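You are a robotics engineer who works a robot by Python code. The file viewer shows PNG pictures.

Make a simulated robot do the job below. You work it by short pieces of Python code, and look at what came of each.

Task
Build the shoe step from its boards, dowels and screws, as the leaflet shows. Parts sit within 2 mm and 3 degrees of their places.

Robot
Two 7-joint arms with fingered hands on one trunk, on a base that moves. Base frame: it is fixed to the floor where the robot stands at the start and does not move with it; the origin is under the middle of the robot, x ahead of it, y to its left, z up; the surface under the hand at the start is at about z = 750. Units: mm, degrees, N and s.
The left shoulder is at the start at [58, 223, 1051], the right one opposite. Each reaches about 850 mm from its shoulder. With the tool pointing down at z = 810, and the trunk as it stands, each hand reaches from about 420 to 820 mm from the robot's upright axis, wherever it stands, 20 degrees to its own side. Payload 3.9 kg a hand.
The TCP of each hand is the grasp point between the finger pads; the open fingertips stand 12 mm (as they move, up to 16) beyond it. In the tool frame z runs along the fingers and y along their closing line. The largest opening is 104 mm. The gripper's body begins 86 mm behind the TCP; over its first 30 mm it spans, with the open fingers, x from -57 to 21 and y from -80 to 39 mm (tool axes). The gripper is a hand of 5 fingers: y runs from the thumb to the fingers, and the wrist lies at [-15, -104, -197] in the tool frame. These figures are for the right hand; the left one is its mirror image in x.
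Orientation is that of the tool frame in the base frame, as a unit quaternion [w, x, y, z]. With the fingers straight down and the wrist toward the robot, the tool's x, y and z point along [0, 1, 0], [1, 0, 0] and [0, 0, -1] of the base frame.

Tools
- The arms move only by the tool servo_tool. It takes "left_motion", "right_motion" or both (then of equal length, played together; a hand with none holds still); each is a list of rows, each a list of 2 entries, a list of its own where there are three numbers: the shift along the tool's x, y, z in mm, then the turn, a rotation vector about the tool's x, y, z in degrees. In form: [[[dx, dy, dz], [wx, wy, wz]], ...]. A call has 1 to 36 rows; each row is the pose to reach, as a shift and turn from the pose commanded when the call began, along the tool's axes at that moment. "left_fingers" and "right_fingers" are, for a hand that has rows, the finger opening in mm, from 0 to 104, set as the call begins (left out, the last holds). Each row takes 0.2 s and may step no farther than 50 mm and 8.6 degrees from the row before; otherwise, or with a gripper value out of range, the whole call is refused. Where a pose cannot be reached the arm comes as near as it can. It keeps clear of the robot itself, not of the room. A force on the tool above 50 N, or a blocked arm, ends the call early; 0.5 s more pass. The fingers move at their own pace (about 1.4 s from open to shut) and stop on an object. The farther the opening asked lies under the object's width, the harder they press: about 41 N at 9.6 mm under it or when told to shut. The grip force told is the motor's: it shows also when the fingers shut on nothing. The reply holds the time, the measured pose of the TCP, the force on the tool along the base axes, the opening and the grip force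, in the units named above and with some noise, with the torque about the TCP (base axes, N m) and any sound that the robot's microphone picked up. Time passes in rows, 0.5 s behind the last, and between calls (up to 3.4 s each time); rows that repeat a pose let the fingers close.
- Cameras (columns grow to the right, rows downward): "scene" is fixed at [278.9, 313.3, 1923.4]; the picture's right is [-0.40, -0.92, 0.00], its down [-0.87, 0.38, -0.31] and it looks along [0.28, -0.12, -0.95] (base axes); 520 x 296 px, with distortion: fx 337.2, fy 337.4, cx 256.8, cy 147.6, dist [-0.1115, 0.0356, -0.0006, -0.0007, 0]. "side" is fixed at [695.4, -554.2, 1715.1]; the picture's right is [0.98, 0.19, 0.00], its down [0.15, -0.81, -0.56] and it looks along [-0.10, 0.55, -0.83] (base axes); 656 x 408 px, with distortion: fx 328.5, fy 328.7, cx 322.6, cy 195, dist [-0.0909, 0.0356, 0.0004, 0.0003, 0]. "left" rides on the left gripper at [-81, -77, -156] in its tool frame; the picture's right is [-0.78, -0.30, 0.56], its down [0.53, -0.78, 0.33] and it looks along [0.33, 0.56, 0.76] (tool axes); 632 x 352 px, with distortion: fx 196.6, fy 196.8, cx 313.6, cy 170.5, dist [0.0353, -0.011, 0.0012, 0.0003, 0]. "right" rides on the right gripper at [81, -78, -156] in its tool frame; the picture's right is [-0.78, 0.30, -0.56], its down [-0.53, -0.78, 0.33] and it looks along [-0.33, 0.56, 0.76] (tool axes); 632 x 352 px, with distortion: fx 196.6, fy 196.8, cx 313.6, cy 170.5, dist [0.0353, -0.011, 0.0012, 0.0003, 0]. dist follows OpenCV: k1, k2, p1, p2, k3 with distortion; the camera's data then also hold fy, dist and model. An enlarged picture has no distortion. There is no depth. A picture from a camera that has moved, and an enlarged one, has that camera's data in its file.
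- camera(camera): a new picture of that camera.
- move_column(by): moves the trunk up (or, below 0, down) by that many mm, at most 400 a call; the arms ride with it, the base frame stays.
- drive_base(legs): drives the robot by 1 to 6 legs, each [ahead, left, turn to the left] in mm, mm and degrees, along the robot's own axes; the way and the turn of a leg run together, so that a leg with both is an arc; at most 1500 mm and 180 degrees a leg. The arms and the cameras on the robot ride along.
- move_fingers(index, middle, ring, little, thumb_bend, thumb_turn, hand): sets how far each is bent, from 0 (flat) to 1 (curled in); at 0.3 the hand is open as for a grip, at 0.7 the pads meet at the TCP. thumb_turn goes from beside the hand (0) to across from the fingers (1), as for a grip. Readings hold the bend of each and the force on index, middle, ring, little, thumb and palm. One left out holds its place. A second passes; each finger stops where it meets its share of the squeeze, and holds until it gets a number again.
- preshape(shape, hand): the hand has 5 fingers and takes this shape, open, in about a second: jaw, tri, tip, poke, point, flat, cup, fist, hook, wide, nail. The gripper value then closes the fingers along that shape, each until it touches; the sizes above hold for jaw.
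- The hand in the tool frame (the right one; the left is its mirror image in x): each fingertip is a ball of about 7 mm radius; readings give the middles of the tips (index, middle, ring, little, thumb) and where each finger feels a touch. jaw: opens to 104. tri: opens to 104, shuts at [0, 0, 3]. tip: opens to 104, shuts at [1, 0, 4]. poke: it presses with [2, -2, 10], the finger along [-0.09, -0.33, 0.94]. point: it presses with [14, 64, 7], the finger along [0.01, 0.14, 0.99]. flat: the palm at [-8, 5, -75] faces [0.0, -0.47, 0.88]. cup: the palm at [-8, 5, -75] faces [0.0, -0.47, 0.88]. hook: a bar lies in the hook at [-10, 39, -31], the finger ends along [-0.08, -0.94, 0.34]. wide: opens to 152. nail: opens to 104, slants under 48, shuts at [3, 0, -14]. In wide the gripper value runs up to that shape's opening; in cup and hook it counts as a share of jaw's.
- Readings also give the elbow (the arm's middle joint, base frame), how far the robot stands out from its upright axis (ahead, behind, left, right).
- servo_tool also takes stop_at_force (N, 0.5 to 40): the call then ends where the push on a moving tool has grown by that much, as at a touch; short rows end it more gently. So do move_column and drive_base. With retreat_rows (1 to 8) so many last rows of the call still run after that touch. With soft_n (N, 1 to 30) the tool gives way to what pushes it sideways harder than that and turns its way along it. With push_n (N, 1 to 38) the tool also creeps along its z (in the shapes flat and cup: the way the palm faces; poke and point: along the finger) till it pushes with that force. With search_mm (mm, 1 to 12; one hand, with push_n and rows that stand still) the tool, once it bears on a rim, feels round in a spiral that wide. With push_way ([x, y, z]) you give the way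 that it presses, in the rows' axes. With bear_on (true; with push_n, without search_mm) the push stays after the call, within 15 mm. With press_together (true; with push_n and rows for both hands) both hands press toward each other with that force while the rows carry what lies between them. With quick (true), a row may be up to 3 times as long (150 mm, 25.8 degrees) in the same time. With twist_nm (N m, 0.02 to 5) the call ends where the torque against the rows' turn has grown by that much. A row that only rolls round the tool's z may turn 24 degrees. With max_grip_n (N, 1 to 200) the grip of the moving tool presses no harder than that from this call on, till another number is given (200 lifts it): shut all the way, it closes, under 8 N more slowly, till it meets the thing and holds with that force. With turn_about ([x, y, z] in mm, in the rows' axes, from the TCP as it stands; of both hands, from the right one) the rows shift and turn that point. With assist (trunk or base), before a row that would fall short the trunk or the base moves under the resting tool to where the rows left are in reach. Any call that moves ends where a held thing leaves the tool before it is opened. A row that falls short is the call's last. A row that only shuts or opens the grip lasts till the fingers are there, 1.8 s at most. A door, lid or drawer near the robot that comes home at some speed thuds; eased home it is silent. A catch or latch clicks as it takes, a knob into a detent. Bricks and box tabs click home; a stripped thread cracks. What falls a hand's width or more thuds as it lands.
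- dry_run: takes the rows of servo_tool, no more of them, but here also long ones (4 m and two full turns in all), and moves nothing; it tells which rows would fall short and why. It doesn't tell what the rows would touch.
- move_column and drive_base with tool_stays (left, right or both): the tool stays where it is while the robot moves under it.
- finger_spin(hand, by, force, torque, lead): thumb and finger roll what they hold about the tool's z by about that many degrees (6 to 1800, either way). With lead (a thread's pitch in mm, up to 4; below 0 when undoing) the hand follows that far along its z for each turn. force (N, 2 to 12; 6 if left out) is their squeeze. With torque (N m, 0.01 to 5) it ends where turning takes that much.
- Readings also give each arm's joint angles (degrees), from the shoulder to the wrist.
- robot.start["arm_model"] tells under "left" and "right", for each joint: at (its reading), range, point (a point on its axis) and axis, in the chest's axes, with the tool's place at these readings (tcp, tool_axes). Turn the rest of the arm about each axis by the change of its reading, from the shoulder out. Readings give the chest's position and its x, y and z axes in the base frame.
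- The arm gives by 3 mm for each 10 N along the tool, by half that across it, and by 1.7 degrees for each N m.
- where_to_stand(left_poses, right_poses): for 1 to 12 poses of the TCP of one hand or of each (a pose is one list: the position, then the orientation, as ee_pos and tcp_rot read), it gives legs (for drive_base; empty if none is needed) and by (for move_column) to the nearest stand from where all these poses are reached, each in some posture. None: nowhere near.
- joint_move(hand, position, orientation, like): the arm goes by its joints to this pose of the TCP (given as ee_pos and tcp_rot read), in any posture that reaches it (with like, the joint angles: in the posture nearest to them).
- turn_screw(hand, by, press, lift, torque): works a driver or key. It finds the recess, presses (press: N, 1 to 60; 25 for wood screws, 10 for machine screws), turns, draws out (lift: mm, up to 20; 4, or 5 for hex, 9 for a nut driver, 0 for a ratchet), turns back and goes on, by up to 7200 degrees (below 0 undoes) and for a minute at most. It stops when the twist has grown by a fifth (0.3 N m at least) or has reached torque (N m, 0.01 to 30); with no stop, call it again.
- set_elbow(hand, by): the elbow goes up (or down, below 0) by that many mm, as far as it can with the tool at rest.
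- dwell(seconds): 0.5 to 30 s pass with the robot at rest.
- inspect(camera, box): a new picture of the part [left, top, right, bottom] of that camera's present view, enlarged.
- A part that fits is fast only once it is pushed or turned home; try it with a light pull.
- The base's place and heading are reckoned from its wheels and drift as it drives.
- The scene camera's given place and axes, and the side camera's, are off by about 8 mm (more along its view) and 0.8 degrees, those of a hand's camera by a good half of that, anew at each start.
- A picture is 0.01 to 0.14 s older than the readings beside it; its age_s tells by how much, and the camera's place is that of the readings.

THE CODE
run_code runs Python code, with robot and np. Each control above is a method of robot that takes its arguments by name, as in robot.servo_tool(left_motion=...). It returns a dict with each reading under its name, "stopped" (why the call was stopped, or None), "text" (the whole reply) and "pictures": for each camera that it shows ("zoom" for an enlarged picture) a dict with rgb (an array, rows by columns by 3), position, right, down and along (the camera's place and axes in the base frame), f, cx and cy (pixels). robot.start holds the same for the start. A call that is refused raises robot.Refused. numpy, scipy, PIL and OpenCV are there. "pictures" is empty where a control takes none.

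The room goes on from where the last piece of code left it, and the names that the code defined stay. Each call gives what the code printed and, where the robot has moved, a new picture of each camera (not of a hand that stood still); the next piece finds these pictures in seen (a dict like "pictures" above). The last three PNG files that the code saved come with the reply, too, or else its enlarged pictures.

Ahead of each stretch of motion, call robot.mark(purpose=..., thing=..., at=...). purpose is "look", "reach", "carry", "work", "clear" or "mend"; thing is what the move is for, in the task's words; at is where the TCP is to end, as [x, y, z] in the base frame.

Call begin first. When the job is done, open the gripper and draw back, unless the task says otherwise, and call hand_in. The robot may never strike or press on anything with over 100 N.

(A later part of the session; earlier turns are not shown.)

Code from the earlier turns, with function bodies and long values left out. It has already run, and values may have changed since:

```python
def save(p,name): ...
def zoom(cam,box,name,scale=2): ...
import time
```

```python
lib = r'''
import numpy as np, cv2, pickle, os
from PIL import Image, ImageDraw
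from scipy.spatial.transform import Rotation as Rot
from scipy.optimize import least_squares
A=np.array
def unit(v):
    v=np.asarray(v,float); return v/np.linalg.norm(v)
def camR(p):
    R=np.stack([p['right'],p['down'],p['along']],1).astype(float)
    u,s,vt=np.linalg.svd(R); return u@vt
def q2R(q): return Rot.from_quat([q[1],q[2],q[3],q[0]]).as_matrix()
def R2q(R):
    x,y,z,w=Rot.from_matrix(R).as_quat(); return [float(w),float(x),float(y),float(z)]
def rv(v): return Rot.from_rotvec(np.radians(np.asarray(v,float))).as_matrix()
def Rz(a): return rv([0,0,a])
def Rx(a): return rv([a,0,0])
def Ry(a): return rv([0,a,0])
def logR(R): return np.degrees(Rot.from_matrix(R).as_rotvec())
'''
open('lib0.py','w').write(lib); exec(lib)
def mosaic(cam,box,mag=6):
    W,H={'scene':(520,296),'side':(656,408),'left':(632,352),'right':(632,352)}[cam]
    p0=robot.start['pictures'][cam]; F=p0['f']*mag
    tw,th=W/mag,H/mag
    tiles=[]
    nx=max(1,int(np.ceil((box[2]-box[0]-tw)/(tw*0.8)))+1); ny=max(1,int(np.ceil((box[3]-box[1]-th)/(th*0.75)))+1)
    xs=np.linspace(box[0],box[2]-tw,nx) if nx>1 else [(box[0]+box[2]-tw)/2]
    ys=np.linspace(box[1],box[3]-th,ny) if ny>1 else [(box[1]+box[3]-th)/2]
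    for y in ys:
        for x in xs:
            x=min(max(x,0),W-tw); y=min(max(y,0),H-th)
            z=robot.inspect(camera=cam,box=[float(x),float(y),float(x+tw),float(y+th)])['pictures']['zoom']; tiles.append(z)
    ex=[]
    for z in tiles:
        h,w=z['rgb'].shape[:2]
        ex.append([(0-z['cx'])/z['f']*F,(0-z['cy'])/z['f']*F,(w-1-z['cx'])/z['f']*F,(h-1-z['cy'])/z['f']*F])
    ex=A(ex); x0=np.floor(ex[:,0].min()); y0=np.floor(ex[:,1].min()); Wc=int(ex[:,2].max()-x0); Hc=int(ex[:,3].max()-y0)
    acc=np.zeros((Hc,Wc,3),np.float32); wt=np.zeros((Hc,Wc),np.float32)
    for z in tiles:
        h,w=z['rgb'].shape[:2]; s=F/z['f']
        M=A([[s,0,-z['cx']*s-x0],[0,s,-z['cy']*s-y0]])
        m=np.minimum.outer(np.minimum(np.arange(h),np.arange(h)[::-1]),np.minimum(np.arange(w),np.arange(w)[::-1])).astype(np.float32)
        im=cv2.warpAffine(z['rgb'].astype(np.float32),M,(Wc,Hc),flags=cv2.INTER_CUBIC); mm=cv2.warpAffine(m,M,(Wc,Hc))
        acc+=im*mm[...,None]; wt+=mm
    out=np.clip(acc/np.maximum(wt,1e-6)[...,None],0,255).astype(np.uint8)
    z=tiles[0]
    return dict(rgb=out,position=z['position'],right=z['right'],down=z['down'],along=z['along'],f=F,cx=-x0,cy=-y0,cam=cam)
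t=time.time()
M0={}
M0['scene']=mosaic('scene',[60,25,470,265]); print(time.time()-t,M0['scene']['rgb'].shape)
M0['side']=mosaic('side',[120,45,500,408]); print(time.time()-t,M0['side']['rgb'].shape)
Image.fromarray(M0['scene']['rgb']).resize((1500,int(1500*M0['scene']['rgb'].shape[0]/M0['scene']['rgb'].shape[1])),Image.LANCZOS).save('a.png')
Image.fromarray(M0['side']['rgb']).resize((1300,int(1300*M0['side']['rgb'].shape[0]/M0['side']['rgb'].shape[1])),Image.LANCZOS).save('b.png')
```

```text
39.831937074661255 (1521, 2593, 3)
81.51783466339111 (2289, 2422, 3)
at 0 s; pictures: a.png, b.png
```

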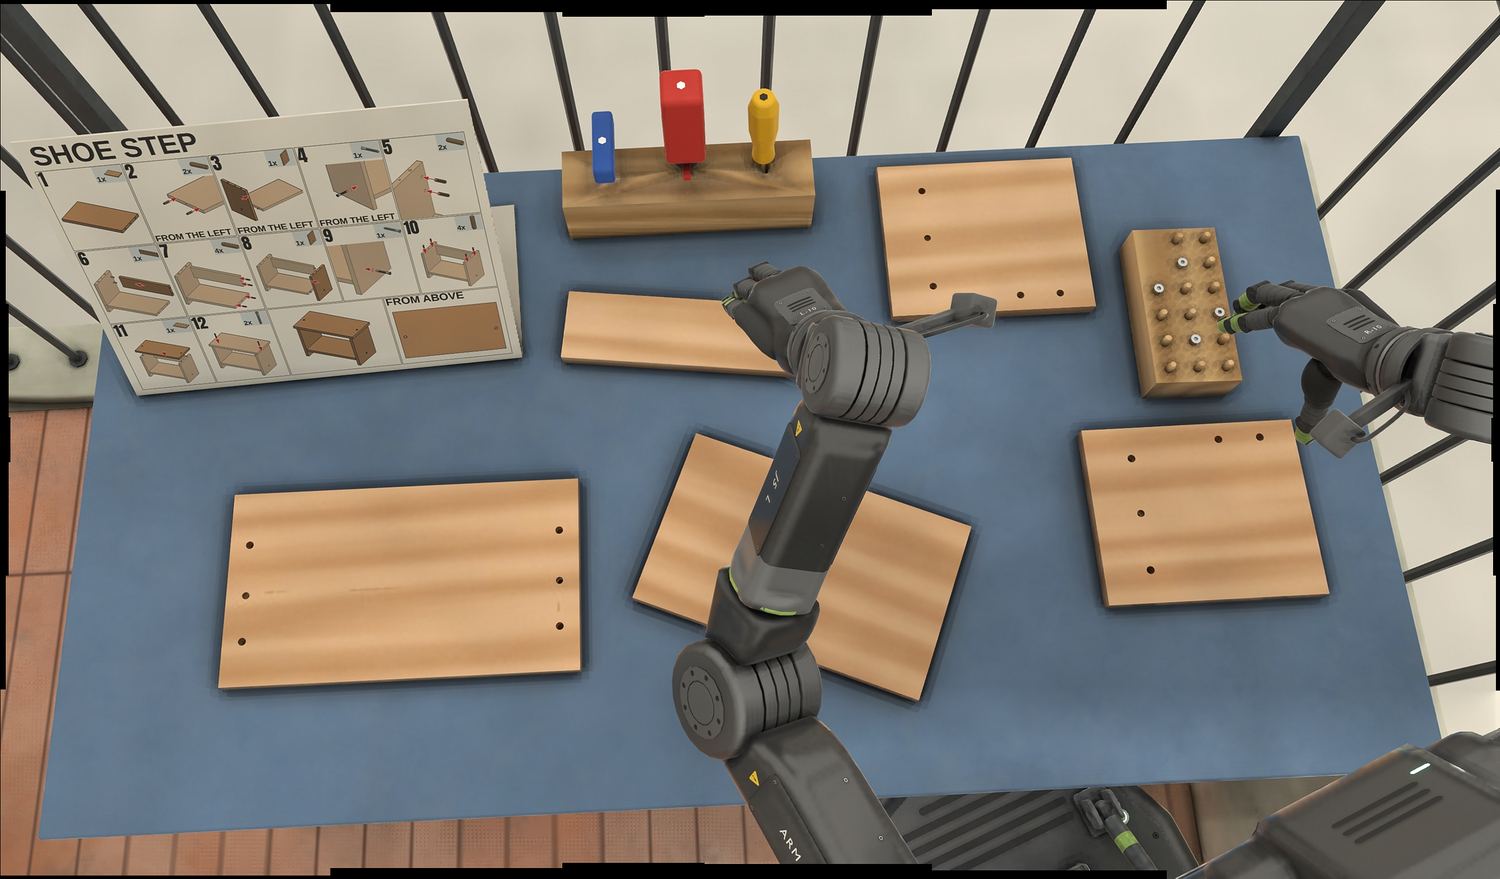

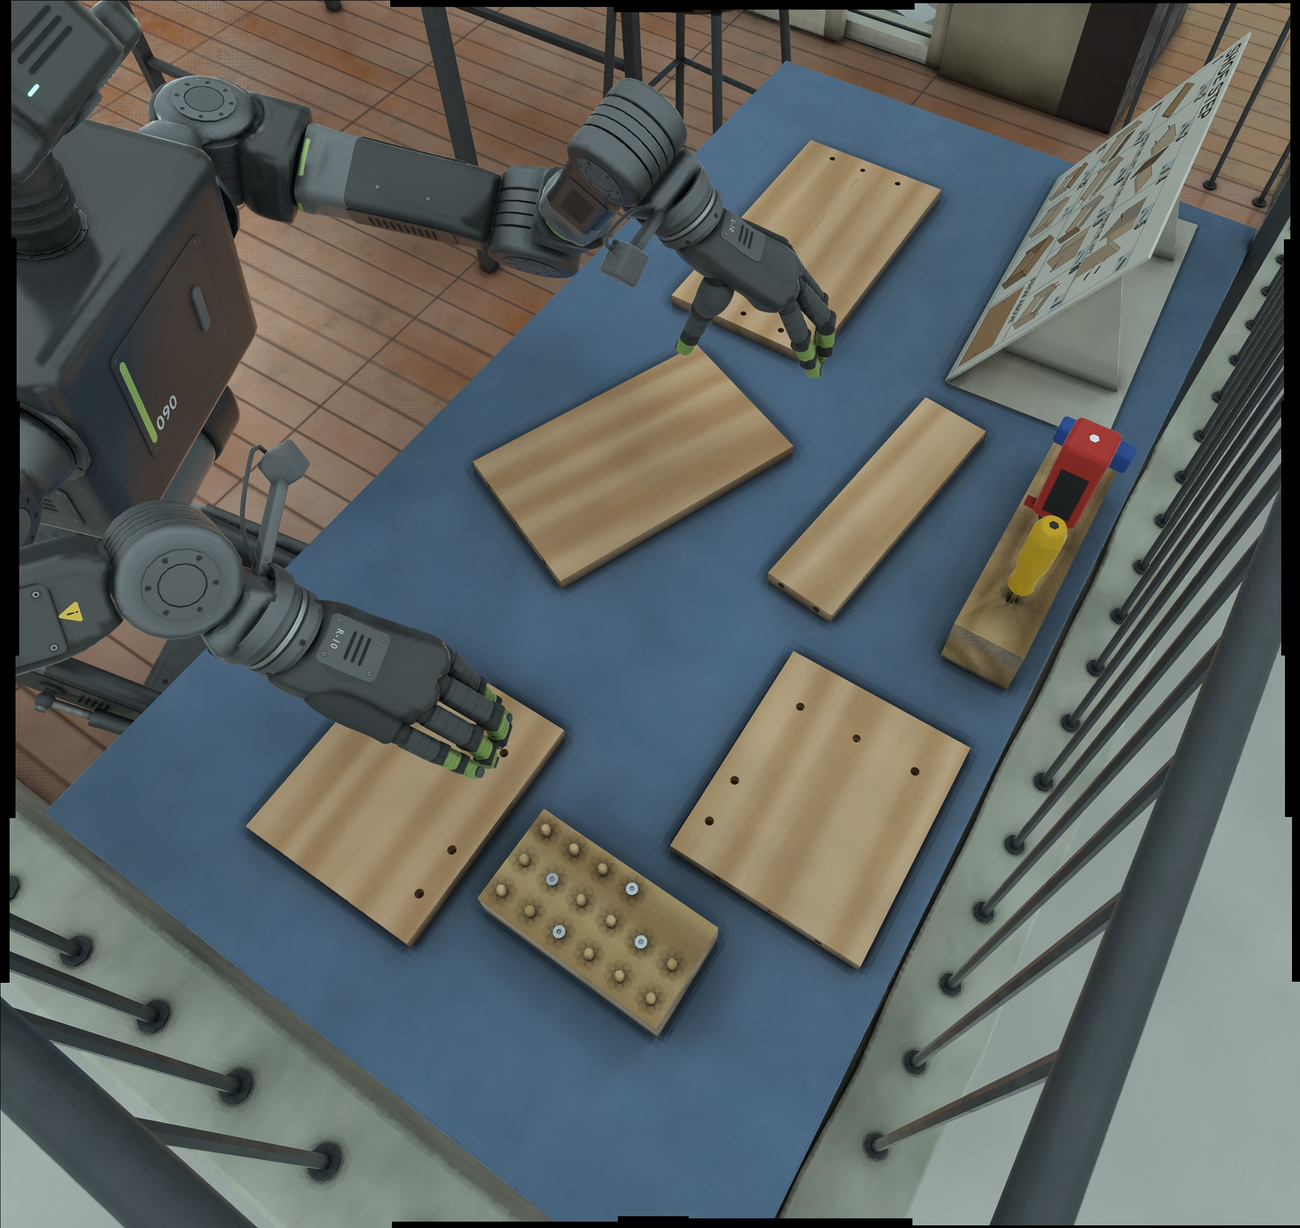

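```python
M0['left']=mosaic('left',[180,0,632,352],mag=4)
M0['right']=mosaic('right',[0,0,420,352],mag=4)
pickle.dump(M0,open('M0.pkl','wb'))
for k,n in (('left','a.png'),('right','b.png')):
    im=M0[k]['rgb']; print(im.shape); Image.fromarray(im).save(n)
```

```text
(1419, 1817, 3)
(1417, 1691, 3)
at 0 s; pictures: a.png, b.png
```

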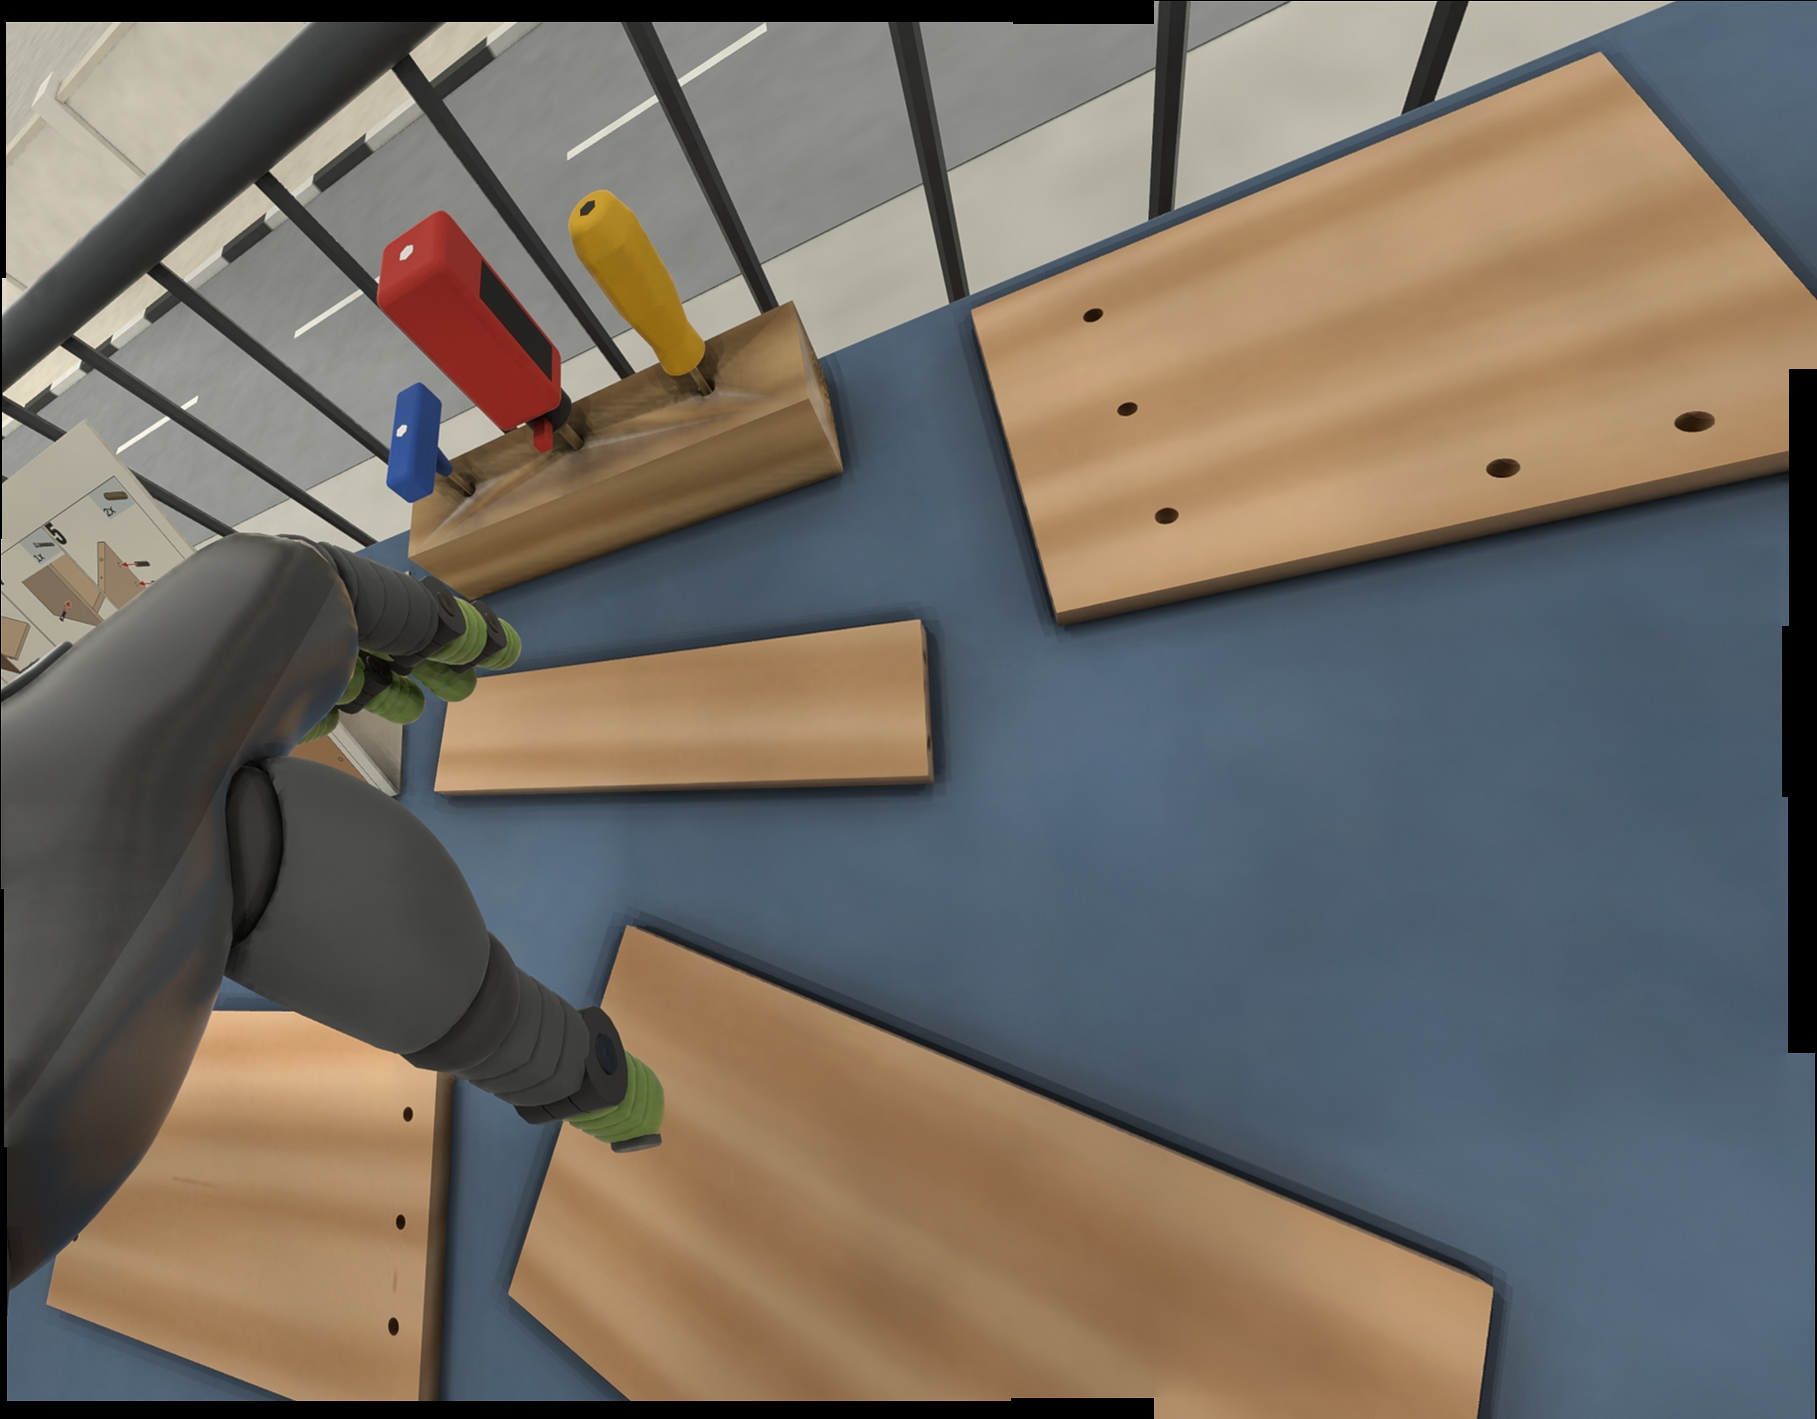

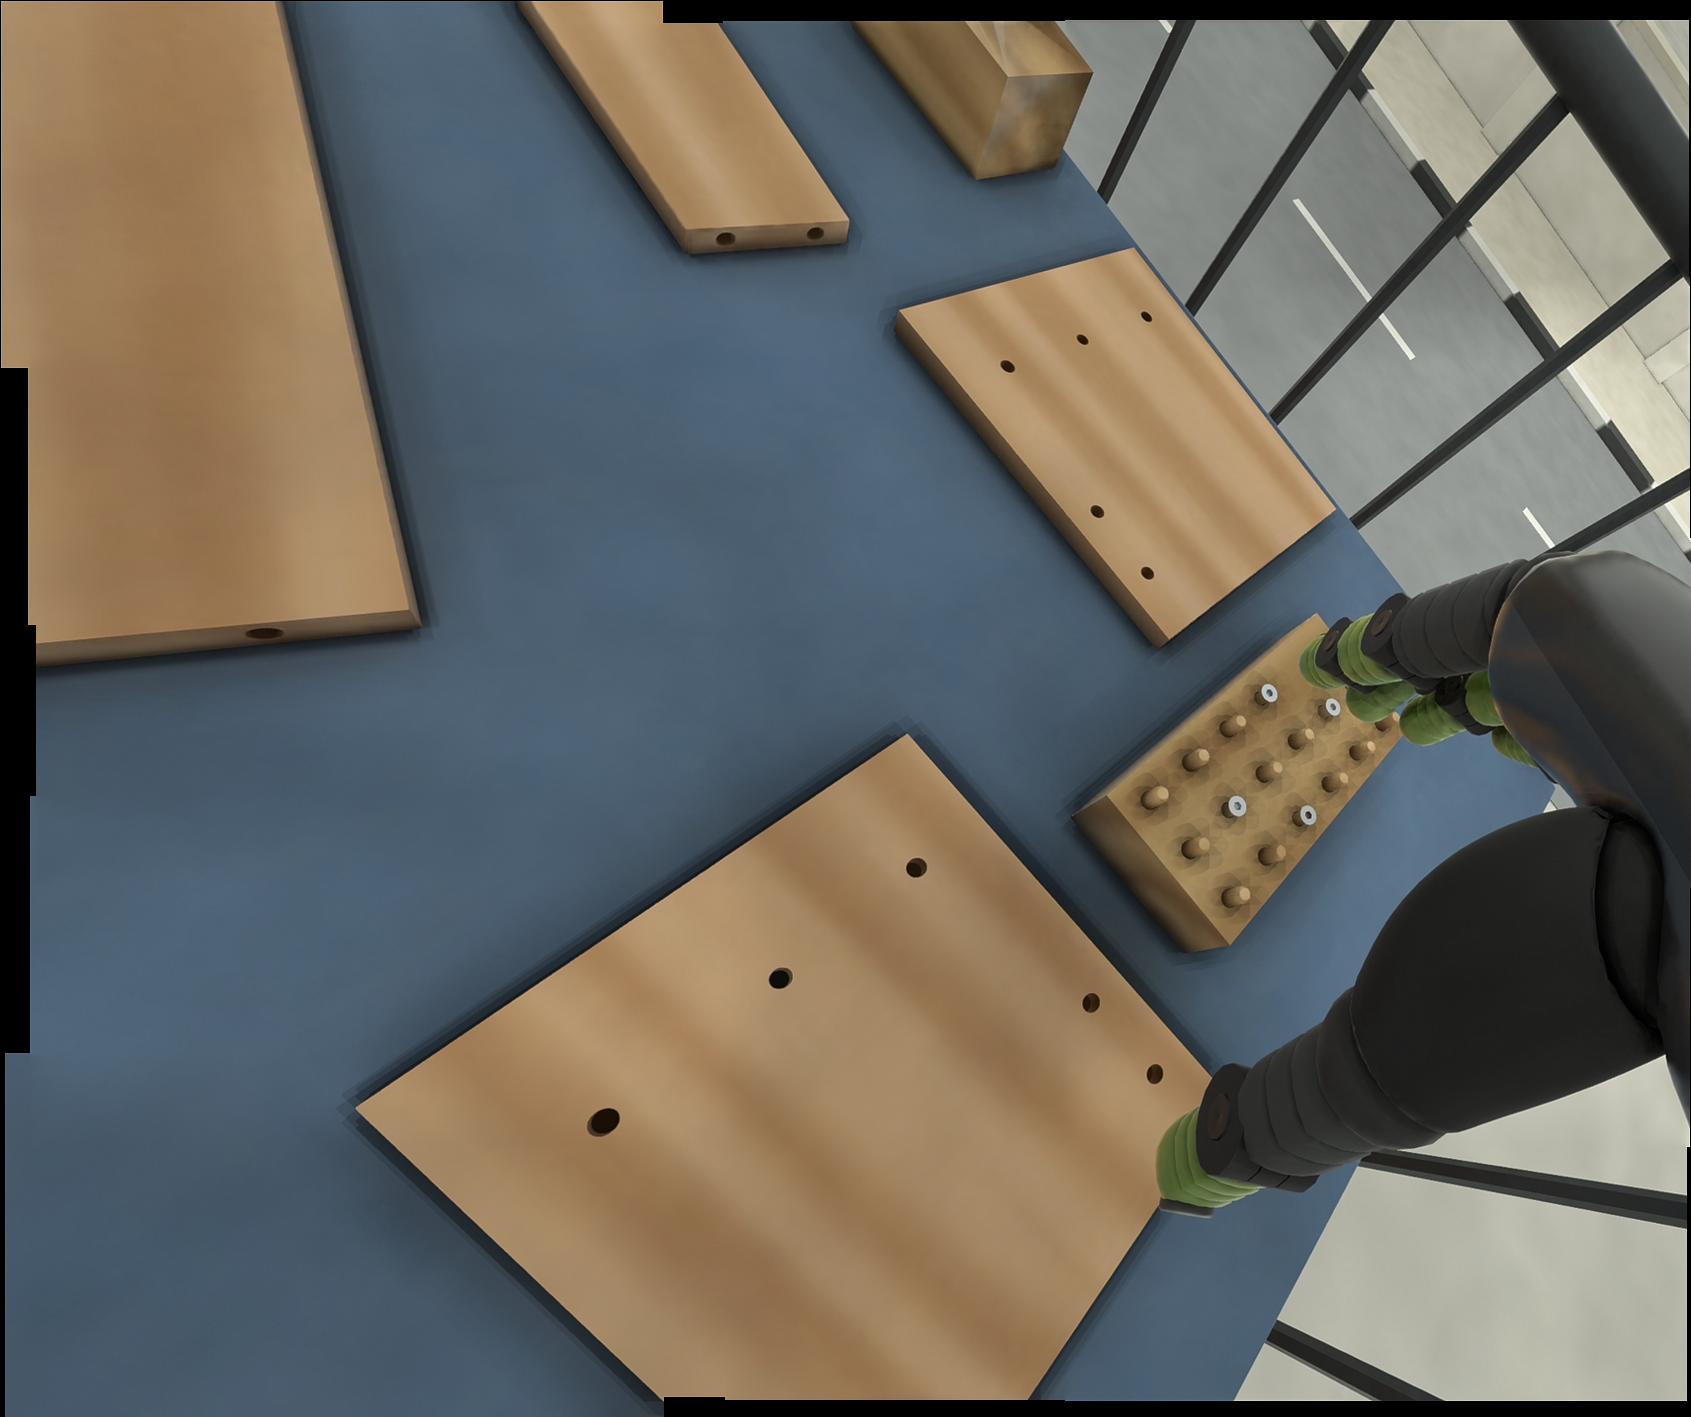

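```python
lib1=r'''
def blob(img,uv,r=22,mode='dark'):
    u,v=int(round(uv[0])),int(round(uv[1]))
    x0,y0=max(u-r,0),max(v-r,0)
    c=img[y0:v+r+1,x0:u+r+1].astype(np.float32)
    if mode=='dark':
        g=c[...,0]; bg=np.percentile(g,75); lo=np.percentile(g,3); m=(g<bg-0.33*(bg-lo))
    elif mode=='screw':
        g=c[...,2]-0.6*c[...,0]; bg=np.percentile(g,30); hi=np.percentile(g,98); m=g>(bg+hi)/2
    elif mode=='white':
        g=c[...,1]; bg=np.percentile(g,30); hi=g.max(); m=g>(bg+hi)/2
    cs,_=cv2.findContours(m.astype(np.uint8),cv2.RETR_EXTERNAL,cv2.CHAIN_APPROX_NONE)
    best=None
    for k in cs:
        if len(k)<8: continue
        h=cv2.convexHull(k); mo=cv2.moments(h)
        if mo['m00']<4: continue
        cc=A([mo['m10']/mo['m00']+x0,mo['m01']/mo['m00']+y0]); d=np.linalg.norm(cc-A(uv))
        if best is None or d<best[0]: best=(d,cc,np.sqrt(mo['m00']/np.pi)+0.5)
    return best[1],best[2]
def nrm(p,uv):
    uv=np.asarray(uv,float)
    if 'dist' in p and p.get('dist') is not None:
        K=A([[p['f'],0,p['cx']],[0,p.get('fy',p['f']),p['cy']],[0,0,1.]])
        return cv2.undistortPoints(uv.reshape(1,1,2),K,np.asarray(p['dist'],float)).ravel()
    return A([(uv[0]-p['cx'])/p['f'],(uv[1]-p['cy'])/p['f']])
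'''
open('lib1.py','w').write(lib1); exec(lib1)
s=2593/1500; s2=2422/1300
F={'scene':{k:A(v)*s for k,v in dict(A1=(922,191),A2=(927,238),A3=(933,286),A4=(1020,295),A5=(1060,293),B1=(1131,458),B2=(1141,513),B3=(1150,570),B4=(1218,439),B5=(1260,437),T1=(250,545),T2=(245,595),T3=(242,642),T4=(559,530),T5=(559,580),T6=(559,626),S1=(1183,262),S2=(1159,288),S3=(1219,312),S4=(1195,339),K=(602,140),E=(681,85),Y=(763,96)).items()},
'side':{k:A(v)*s2 for k,v in dict(A1=(915,771),A2=(856,738),A3=(800,706),A4=(734,780),A5=(709,821),B4=(452,850),B5=(419,893),T1=(898,183),T2=(863,170),T3=(832,158),T5=(780,330),T6=(743,313),S1=(641,942),S2=(632,888),S3=(559,932),S4=(552,879),E=(1094,438),Y=(1054,524)).items()},
'left':dict(A1=(1093,315),A2=(1127,409),A3=(1166,516),A4=(1503,468),A5=(1694,421),T4=(408,1114),T5=(400,1222),T6=(393,1326),K=(401,431),E=(406,252),Y=(587,208)),
'right':dict(A1=(1146,316),A2=(1082,339),A3=(1007,366),A4=(1097,511),A5=(1147,573),B1=(916,867),B2=(780,978),B3=(603,1122),B4=(1091,1002),B5=(1155,1074),S1=(1332,707),S2=(1269,692),S3=(1308,815),S4=(1237,806))}
OB=[]
for c in F:
    for k,uv in F[c].items():
        mode='screw' if k[0]=='S' else 'white' if k in 'KE' else 'dark'
        rr=14 if k in 'KEY' else (30 if c in('left','right') and k[0]!='S' else 18)
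        cc,r=blob(M0[c]['rgb'],uv,rr,mode)
        print(c,k,cc,(cc-uv).round(1),round(r,1)); OB.append((c,k,nrm(M0[c],cc),r/M0[c]['f']))
```

```text
scene A1 [1593.04  330.03] [-0.8 -0.1] 6.1
scene A2 [1602.81  411.45] [0.3 0. ] 5.6
scene A3 [1612.8   494.64] [-0.   0.2] 6.4
scene A4 [1763.9   510.11] [0.7 0.2] 6.3
scene A5 [1832.17  506.42] [-0.2 -0.1] 6.3
scene B1 [1955.5  793. ] [0.4 1.3] 6.9
scene B2 [1971.92  887.9 ] [-0.5  1.1] 6.5
scene B3 [1988.67  985.97] [0.7 0.6] 7.0
scene B4 [2105.66  759.81] [0.1 0.9] 6.8
scene B5 [2177.39  755.99] [-0.7  0.6] 6.8
scene T1 [431.42 942.96] [-0.7  0.8] 6.8
scene T2 [ 424.23 1030.5 ] [0.7 1.9] 6.4
scene T3 [ 417.63 1109.75] [-0.7 -0.1] 7.1
scene T4 [966.06 916.91] [-0.3  0.7] 6.7
scene T5 [ 966.82 1003.82] [0.5 1.2] 6.5
scene T6 [ 967.27 1082.9 ] [0.9 0.8] 6.9
scene S1 [2044.15  452.83] [-0.9 -0.1] 7.9
scene S2 [2003.05  497.94] [-0.5  0.1] 8.0
scene S3 [2108.1   539.19] [ 0.9 -0.2] 8.1
scene S4 [2066.93  585.82] [ 1.2 -0.2] 8.1
scene K [1040.45  242.6 ] [-0.2  0.6] 6.5
scene E [1176.55  147.03] [-0.7  0.1] 6.9
scene Y [1319.59  167.24] [0.6 1.3] 6.9
side A1 [1704.05 1437.49] [-0.7  1.1] 8.4
side A2 [1595.26 1375.94] [0.5 1. ] 7.6
side A3 [1490.54 1316.98] [0.1 1.6] 8.0
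side A4 [1368.15 1454.16] [0.7 1. ] 8.5
side A5 [1321.09 1529.83] [0.2 0.2] 8.7
side B4 [ 841.53 1583.99] [-0.6  0.4] 8.9
side B5 [ 780.61 1665.39] [-0.   1.7] 9.2
side T1 [1671.92  341.96] [-1.1  1. ] 4.6
side T2 [1606.77  317.01] [-1.1  0.3] 4.2
side T3 [1550.25  295.09] [0.2 0.7] 4.5
side T5 [1454.4  615.1] [1.2 0.3] 5.4
side T6 [1384.51  583.97] [0.2 0.8] 5.1
side S1 [1193.78 1755.2 ] [-0.4  0.2] 12.1
side S2 [1177.05 1656.14] [-0.4  1.7] 11.7
side S3 [1040.97 1736.31] [-0.5 -0.1] 12.1
side S4 [1028.44 1638.21] [0.  0.6] 11.5
side E [2038.68  816.72] [0.5 0.7] 8.1
side Y [1963.27  978.59] [-0.4  2.3] 8.4
left A1 [1092.51  314.78] [-0.5 -0.2] 8.5
left A2 [1126.93  408.61] [-0.1 -0.4] 8.6
left A3 [1166.22  515.39] [ 0.2 -0.6] 10.3
left A4 [1502.54  467.68] [-0.5 -0.3] 13.1
left A5 [1694.15  421.23] [0.1 0.2] 14.8
left T4 [ 407.56 1113.76] [-0.4 -0.2] 6.4
left T5 [ 400.21 1221.58] [ 0.2 -0.4] 6.6
left T6 [ 393.01 1326.09] [0.  0.1] 7.3
left K [401.29 430.29] [ 0.3 -0.7] 5.1
left E [405.95 251.87] [-0.1 -0.1] 6.3
left Y [587.14 207.76] [ 0.1 -0.2] 7.0
right A1 [1145.97  316.18] [-0.   0.2] 5.4
right A2 [1077.94  342.37] [-4.1  3.4] 28.4
right A3 [1007.16  365.91] [ 0.2 -0.1] 6.9
right A4 [1096.76  511.1 ] [-0.2  0.1] 6.7
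right A5 [1147.12  572.84] [ 0.1 -0.2] 6.6
right B1 [916.08 867.41] [0.1 0.4] 10.4
right B2 [780.31 977.85] [ 0.3 -0.1] 11.4
right B3 [ 602.92 1121.97] [-0.1 -0. ] 15.2
right B4 [1090.7  1002.48] [-0.3  0.5] 9.6
right B5 [1154.48 1073.55] [-0.5 -0.5] 9.3
right S1 [1332.53  706.56] [ 0.5 -0.4] 7.9
right S2 [1268.85  692.46] [-0.1  0.5] 8.5
right S3 [1307.73  814.71] [-0.3 -0.3] 9.0
right S4 [1237.05  805.59] [ 0.1 -0.4] 9.6
at 0 s; pictures: none, as the robot has not moved
```

```python
OB=[o for o in OB if not(o[0]=='right' and o[1]=='A2')]
cc,r=blob(M0['right']['rgb'],(1082,339),12); OB.append(('right','A2',nrm(M0['right'],cc),r/M0['right']['f']))
cams=['scene','side','left','right']
names=sorted({o[1] for o in OB})
def ray0(c,n): 
    R=camR(M0[c]); return M0[c]['position'],unit(R@A([n[0],n[1],1]))
def tri(rays):
    Aa=np.zeros((3,3)); b=np.zeros(3)
    for o,d in rays:
        P=np.eye(3)-np.outer(d,d); Aa+=P; b+=P@o
    return np.linalg.solve(Aa,b)
P0={k:tri([ray0(o[0],o[2]) for o in OB if o[1]==k]) for k in names}
def unpack(x):
    C={c:(M0[c]['position']+x[6*i:6*i+3],rv(x[6*i+3:6*i+6])@camR(M0[c])) for i,c in enumerate(cams)}
    P={k:x[26+3*i:29+3*i] for i,k in enumerate(names)}
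    return C,P,x[24],x[25]
def res(x):
    C,P,zb,zs=unpack(x); r=[]
    for c,k,n,_ in OB:
        q=C[c][1].T@(P[k]-C[c][0]); r+=list((q[:2]/q[2]-n)*M0[c]['f']/0.4)
    for i,c in enumerate(cams):
        sp,sa=(6,0.5) if i<2 else (3,0.3)
        r+=list(x[6*i:6*i+3]/sp)+list(x[6*i+3:6*i+6]/sa)
    for k in names:
        if k[0] in 'ABT': r.append((P[k][2]-zb)/0.1)
        if k[0]=='S': r.append((P[k][2]-zs)/0.1)
    return A(r)
x0=np.concatenate([np.zeros(24),[766,810]]+[P0[k] for k in names])
sol=least_squares(res,x0); C,P,zb,zs=unpack(sol.x)
print(sol.cost,zb,zs); print(sol.x[:24].reshape(4,6))
for k in names: print(k,P[k],P0[k])
rr=res(sol.x)[:2*len(OB)].reshape(-1,2)*0.4; print(np.abs(rr).max(),rr.std())
for a,b in [('A1','A2'),('A2','A3'),('A4','A5'),('B1','B2'),('B2','B3'),('B4','B5'),('T1','T2'),('T2','T3'),('T4','T5'),('T5','T6'),('T1','T4'),('T3','T6'),('K','E'),('E','Y')]:
    d=P[b]-P[a]; print(a,b,round(np.linalg.norm(d[:2]),2),round(np.degrees(np.arctan2(d[1],d[0])),2))
for c,k,n,r in OB:
    if c=='scene': q=C[c][1].T@(P[k]-C[c][0]); print(k,round(2*r*q[2],1),end='; ')
```

```text
13159.601024116488 789.0475694429534 826.6250790128875
[[ 18.29  -0.29 -15.32  -1.2    0.97  -0.81]
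 [ 29.36  12.9  -23.6   -0.     3.71   1.53]
 [ -6.93   0.07   7.54  -1.93   1.88  -0.69]
 [ -4.98  -3.22   2.19  -0.28   0.32  -0.07]]
A1 [ 785.64 -182.98  788.95] [ 825.3  -175.64  758.32]
A2 [ 732.66 -161.99  788.94] [ 768.91 -153.66  757.8 ]
A3 [ 679.68 -140.99  788.9 ] [ 712.56 -131.68  757.16]
A4 [ 632.99 -221.09  789.06] [ 662.84 -215.92  756.85]
A5 [ 617.54 -261.38  789.33] [ 646.77 -257.75  756.92]
B1 [ 428.23 -236.76  789.05] [ 445.03 -235.97  742.86]
B2 [ 374.2  -216.16  789.08] [ 385.86 -212.51  748.8 ]
B3 [ 319.99 -195.45  789.13] [ 327.91 -188.9   757.8 ]
B4 [ 408.67 -328.38  789.46] [ 425.96 -327.72  755.4 ]
B5 [ 393.61 -368.59  789.45] [ 409.93 -369.21  757.6 ]
E [889.89  55.67 980.04] [927.27  72.84 969.39]
K [920.23 127.75 889.99] [941.42 149.52 889.7 ]
S1 [ 588.76 -375.89  826.58] [ 613.36 -378.27  796.75]
S2 [ 572.39 -338.02  826.58] [ 596.96 -338.61  795.67]
S3 [ 524.02 -381.31  826.65] [ 545.38 -383.68  796.63]
S4 [ 507.64 -343.35  826.69] [ 528.87 -344.1   795.44]
T1 [695.94 595.74 789.7 ] [736.95 647.58 757.08]
T2 [649.74 614.47 789.83] [687.32 666.12 758.06]
T3 [608.89 631.03 789.97] [643.46 682.33 759.34]
T4 [599.85 314.81 788.59] [615.88 347.01 766.72]
T5 [560.49 333.4  787.45] [591.24 377.16 738.53]
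T6 [517.57 350.5  787.85] [543.98 391.96 744.42]
Y [864.73 -18.   953.14] [901.33  -4.46 938.33]
30.315764031867896 5.551062949677836
A1 A2 56.99 158.39
A2 A3 56.99 158.38
A4 A5 43.16 -110.98
B1 B2 57.82 159.13
B2 B3 58.04 159.09
B4 B5 42.93 -110.54
T1 T2 49.85 157.94
T2 T3 44.08 157.92
T4 T5 43.53 154.71
T5 T6 46.2 158.27
T1 T4 296.92 -108.88
T3 T6 295.02 -108.03
K E 78.21 -112.83
E Y 77.84 -108.86
A1 7.7; A2 7.0; A3 7.8; A4 7.7; A5 7.8; B1 8.0; B2 7.5; B3 8.0; B4 8.0; B5 8.1; T1 7.6; T2 7.1; T3 7.7; T4 7.6; T5 7.2; T6 7.7; S1 9.4; S2 9.5; S3 9.5; S4 9.5; K 7.4; E 7.4; Y 7.5;
at 0 s; pictures: none, as the robot has not moved
```

```python
OB=[(o[0],{'T5':'T4','T6':'T5'}.get(o[1],o[1]) if o[0]=='side' else o[1],o[2],o[3]) for o in OB]
P0={k:tri([ray0(o[0],o[2]) for o in OB if o[1]==k]) for k in names}
x0=np.concatenate([np.zeros(24),[766,810]]+[P0[k] for k in names])
sol=least_squares(res,x0); C,P,zb,zs=unpack(sol.x)
print(sol.cost,zb,zs); print(sol.x[:24].reshape(4,6))
for k in names: print(k,P[k],P0[k])
rr=res(sol.x)[:2*len(OB)].reshape(-1,2)*0.4; print(np.abs(rr).max(),rr.std())
for a,b in [('A1','A2'),('A2','A3'),('A4','A5'),('B1','B2'),('B2','B3'),('B4','B5'),('T1','T2'),('T2','T3'),('T4','T5'),('T5','T6'),('T1','T4'),('T3','T6'),('K','E'),('E','Y')]:
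    d=P[b]-P[a]; print(a,b,round(np.linalg.norm(d[:2]),2),round(np.degrees(np.arctan2(d[1],d[0])),2))
for c,k,n,r in OB:
    if c=='scene': q=C[c][1].T@(P[k]-C[c][0]); print(k,round(2*r*q[2],1),end='; ')
```

```text
19.229838479759778 771.5756972285017 810.4807708686117
[[-3.58 -1.51 16.22  0.2  -0.48 -0.63]
 [-6.33  4.61 -8.9   0.16  0.31  0.18]
 [-3.29 -2.48  3.45 -0.1  -0.09  0.47]
 [ 5.77  1.71 -5.28  0.37 -0.15 -0.4 ]]
A1 [ 817.22 -175.89  771.58] [ 825.3  -175.64  758.32]
A2 [ 761.59 -154.29  771.58] [ 768.91 -153.66  757.8 ]
A3 [ 706.05 -132.74  771.56] [ 712.56 -131.68  757.16]
A4 [ 657.03 -214.91  771.57] [ 662.84 -215.92  756.85]
A5 [ 641.21 -255.73  771.58] [ 646.77 -257.75  756.92]
B1 [ 443.58 -229.26  771.57] [ 445.03 -235.97  742.86]
B2 [ 388.04 -207.8   771.58] [ 385.86 -212.51  748.8 ]
B3 [ 332.43 -186.24  771.58] [ 327.91 -188.9   757.8 ]
B4 [ 424.43 -323.08  771.57] [ 425.96 -327.72  755.4 ]
B5 [ 408.66 -363.9   771.6 ] [ 409.93 -369.21  757.6 ]
E [919.21  68.87 980.23] [927.27  72.84 969.39]
K [951.3  147.46 890.79] [941.42 149.52 889.7 ]
S1 [ 607.16 -373.95  810.5 ] [ 613.36 -378.27  796.75]
S2 [ 590.96 -334.96  810.48] [ 596.96 -338.61  795.67]
S3 [ 540.66 -378.77  810.48] [ 545.38 -383.68  796.63]
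S4 [ 524.45 -339.79  810.47] [ 528.87 -344.1   795.44]
T1 [734.   641.09 771.58] [736.95 647.58 757.08]
T2 [685.01 660.4  771.57] [687.32 666.12 758.06]
T3 [641.73 677.52 771.59] [643.46 682.33 759.34]
T4 [618.24 345.5  771.56] [622.08 350.49 761.4 ]
T5 [569.21 364.62 771.57] [572.59 369.11 762.54]
T6 [525.73 381.67 771.58] [523.84 382.97 767.19]
Y [892.98  -7.65 950.31] [901.33  -4.46 938.33]
0.296534226210839 0.09152029622772503
A1 A2 59.68 158.77
A2 A3 59.57 158.8
A4 A5 43.78 -111.18
B1 B2 59.54 158.87
B2 B3 59.64 158.81
B4 B5 43.77 -111.13
T1 T2 52.66 158.49
T2 T3 46.55 158.42
T4 T5 52.63 158.7
T5 T6 46.71 158.59
T1 T4 317.45 -111.39
T3 T6 317.78 -111.41
K E 84.88 -112.21
E Y 80.89 -108.92
A1 8.0; A2 7.3; A3 8.1; A4 8.0; A5 8.1; B1 8.3; B2 7.8; B3 8.3; B4 8.3; B5 8.3; T1 8.1; T2 7.5; T3 8.2; T4 8.0; T5 7.6; T6 8.0; S1 9.8; S2 9.8; S3 9.8; S4 9.8; K 7.7; E 7.7; Y 7.9;
at 0 s; pictures: none, as the robot has not moved
```

```python
TA=-21.2; RT=Rz(TA)
def proj(Cc,p,X):
    q=(np.asarray(X,float)-Cc[0])@Cc[1]
    return np.stack([q[...,0]/q[...,2]*p['f']+p['cx'],q[...,1]/q[...,2]*p['f']+p['cy']],-1)
def ortho(Cc,p,z,xr,yr,s=1.0,grid=50):
    xs=np.arange(xr[1],xr[0],-1/s); ys=np.arange(yr[1],yr[0],-1/s)
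    Y,X=np.meshgrid(ys,xs); Pw=np.stack([X,Y,np.full_like(X,z)],-1)@RT.T
    uv=proj(Cc,p,Pw).astype(np.float32)
    im=Image.fromarray(cv2.remap(p['rgb'],uv[...,0],uv[...,1],cv2.INTER_CUBIC)); d=ImageDraw.Draw(im)
    if grid:
        for x in range(int(np.ceil(xr[0]/grid))*grid,int(xr[1])+1,grid):
            d.line([(0,(xr[1]-x)*s),(12,(xr[1]-x)*s)],fill='yellow'); d.text((14,(xr[1]-x)*s-5),str(x),fill='yellow')
            for y in range(int(np.ceil(yr[0]/grid))*grid,int(yr[1])+1,grid):
                u,v=(yr[1]-y)*s,(xr[1]-x)*s; d.line([(u-3,v),(u+3,v)],fill='yellow'); d.line([(u,v-3),(u,v+3)],fill='yellow')
        for y in range(int(np.ceil(yr[0]/grid))*grid,int(yr[1])+1,grid): d.text(((yr[1]-y)*s-8,2),str(y),fill='yellow')
    return im
ortho(C['scene'],M0['scene'],zb,(150,1000),(-450,1100),1.0).save('a.png')
ortho(C['side'],M0['side'],zb,(150,1000),(-450,1100),1.0).save('b.png')
for k in names: print(k,RT.T@P[k])
```

```text
A1 [825.52 131.53 771.58]
A2 [765.84 131.56 771.58]
A3 [706.27 131.56 771.56]
A4 [690.28  37.23 771.57]
A5 [690.29  -6.55 771.58]
B1 [496.46 -53.33 771.57]
B2 [436.92 -53.41 771.58]
B3 [377.28 -53.42 771.58]
B4 [ 512.54 -147.73  771.57]
B5 [ 512.6  -191.49  771.6 ]
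E [832.1  396.62 980.23]
K [833.59 481.49 890.79]
S1 [ 701.3  -129.08  810.5 ]
S2 [672.09 -98.58 810.48]
S3 [ 641.04 -157.62  810.48]
S4 [ 611.84 -127.14  810.47]
T1 [452.49 863.14 771.58]
T2 [399.83 863.42 771.57]
T3 [353.29 863.74 771.59]
T4 [451.45 545.69 771.56]
T5 [398.83 545.78 771.57]
T6 [352.12 545.96 771.58]
Y [835.31 315.79 950.31]
at 0 s; pictures: a.png, b.png
```

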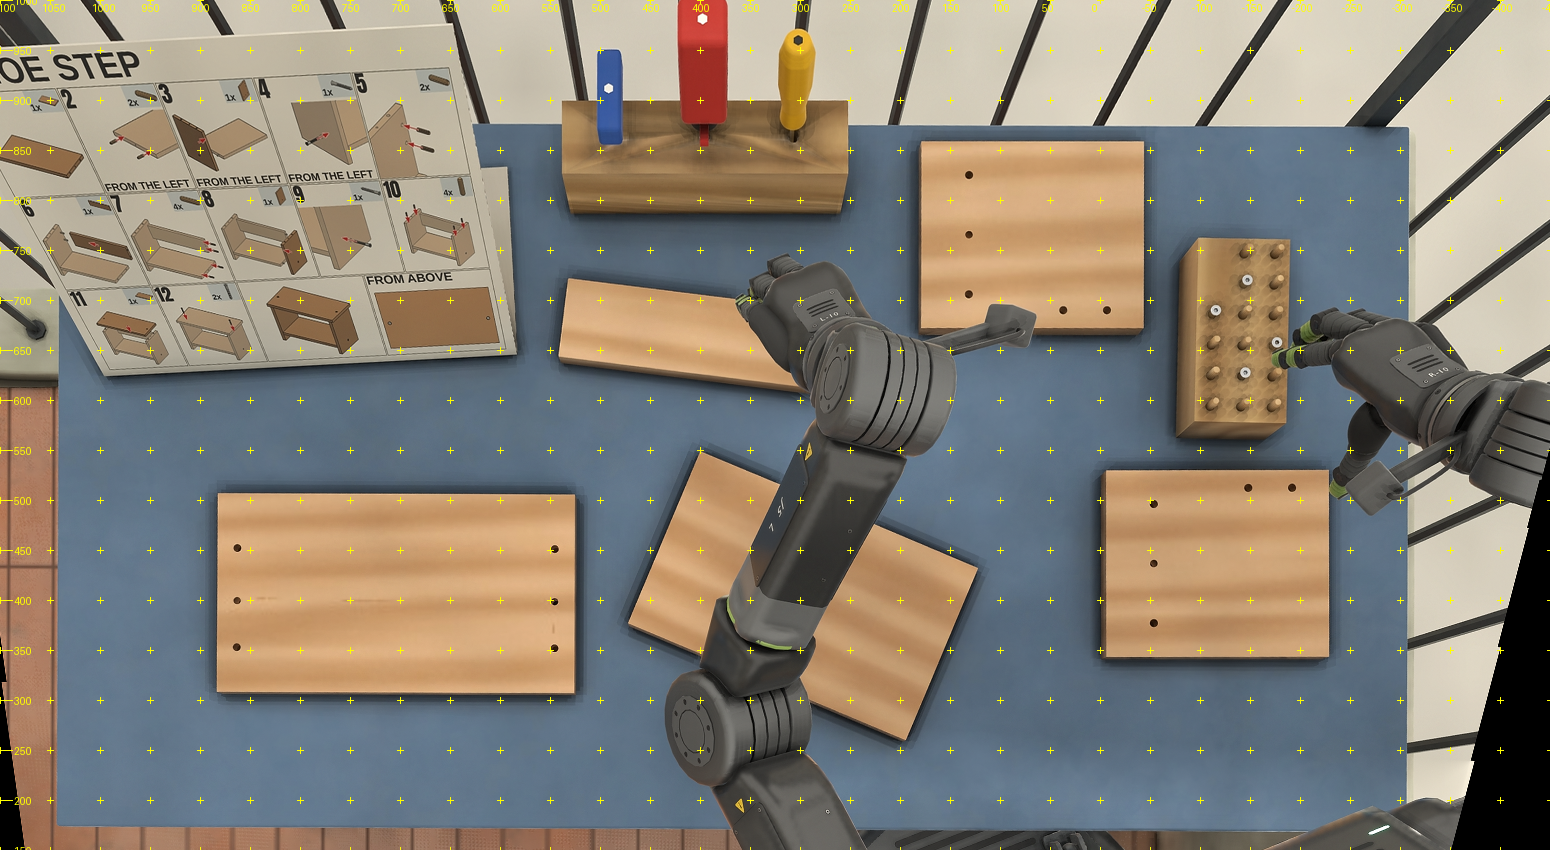

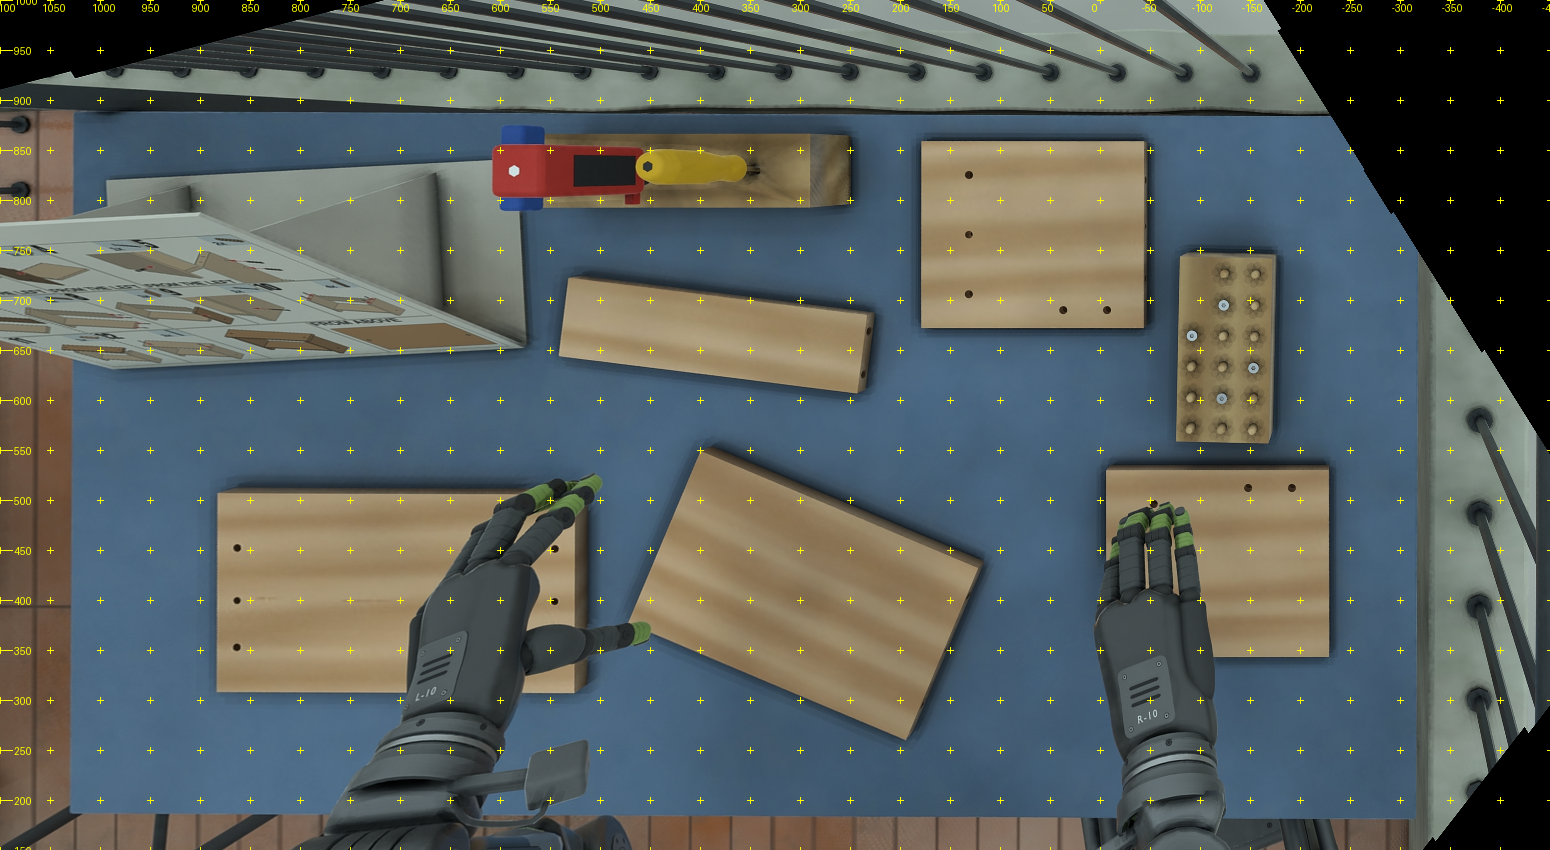

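```python
def planeview(Cc,p,O,U,V,ur,vr,s=6,grid=10):
    # O,U,V in table frame; picture right=U, up=V
    us=np.arange(ur[0],ur[1],1/s); vs=np.arange(vr[1],vr[0],-1/s)
    UU,VV=np.meshgrid(us,vs); Pw=(A(O,float)+UU[...,None]*A(U,float)+VV[...,None]*A(V,float))@RT.T
    uv=proj(Cc,p,Pw).astype(np.float32)
    im=Image.fromarray(cv2.remap(p['rgb'],uv[...,0],uv[...,1],cv2.INTER_CUBIC)); d=ImageDraw.Draw(im)
    for u in range(int(np.ceil(ur[0]/grid))*grid,int(ur[1])+1,grid):
        d.text(((u-ur[0])*s-8,0),str(u),fill='yellow')
        for v in range(int(np.ceil(vr[0]/grid))*grid,int(vr[1])+1,grid):
            a,b=(u-ur[0])*s,(vr[1]-v)*s; d.line([(a-2,b),(a+2,b)],fill='yellow'); d.line([(a,b-2),(a,b+2)],fill='yellow')
    for v in range(int(np.ceil(vr[0]/grid))*grid,int(vr[1])+1,grid): d.text((0,(vr[1]-v)*s-5),str(v),fill='yellow')
    return im
def stack(ims,name,horiz=False):
    if horiz:
        o=Image.new('RGB',(sum(i.width for i in ims),max(i.height for i in ims))); x=0
        for i in ims: o.paste(i,(x,0)); x+=i.width
    else:
        o=Image.new('RGB',(max(i.width for i in ims),sum(i.height for i in ims))); y=0
        for i in ims: o.paste(i,(0,y)); y+=i.height
    o.save(name); return o
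i1=planeview(C['side'],M0['side'],(0,-43.5,0),(1,0,0),(0,0,1),(660,870),(740,785),6)
i2=planeview(C['right'],M0['right'],(0,0,0) if 0 else (672.5,0,0),(0,-1,0),(0,0,1),(-190,55),(740,785),6)
i3=planeview(C['scene'],M0['scene'],(672.5,0,0),(0,-1,0),(0,0,1),(-190,55),(740,785),6)
stack([i1,i2,i3],'a.png')
ims=[planeview(C[c],M0[c],(0,0,812),(0,-1,0),(1,0,0),(75,185),(570,760),4.5) for c in ('scene','side','right')]
stack(ims,'b.png',True)
ims=[planeview(C['scene'],M0['scene'],(832,0,0),(0,-1,0),(0,0,1),(-440,-350),(750,1020),3.5),planeview(C['left'],M0['left'],(832,0,0),(0,-1,0),(0,0,1),(-440,-350),(750,1020),3.5),planeview(C['side'],M0['side'],(0,396.6,0),(1,0,0),(0,0,1),(780,880),(750,1020),3.5)]
stack(ims,'c.png',True)
```

```text
at 0 s; pictures: a.png, b.png, c.png
```

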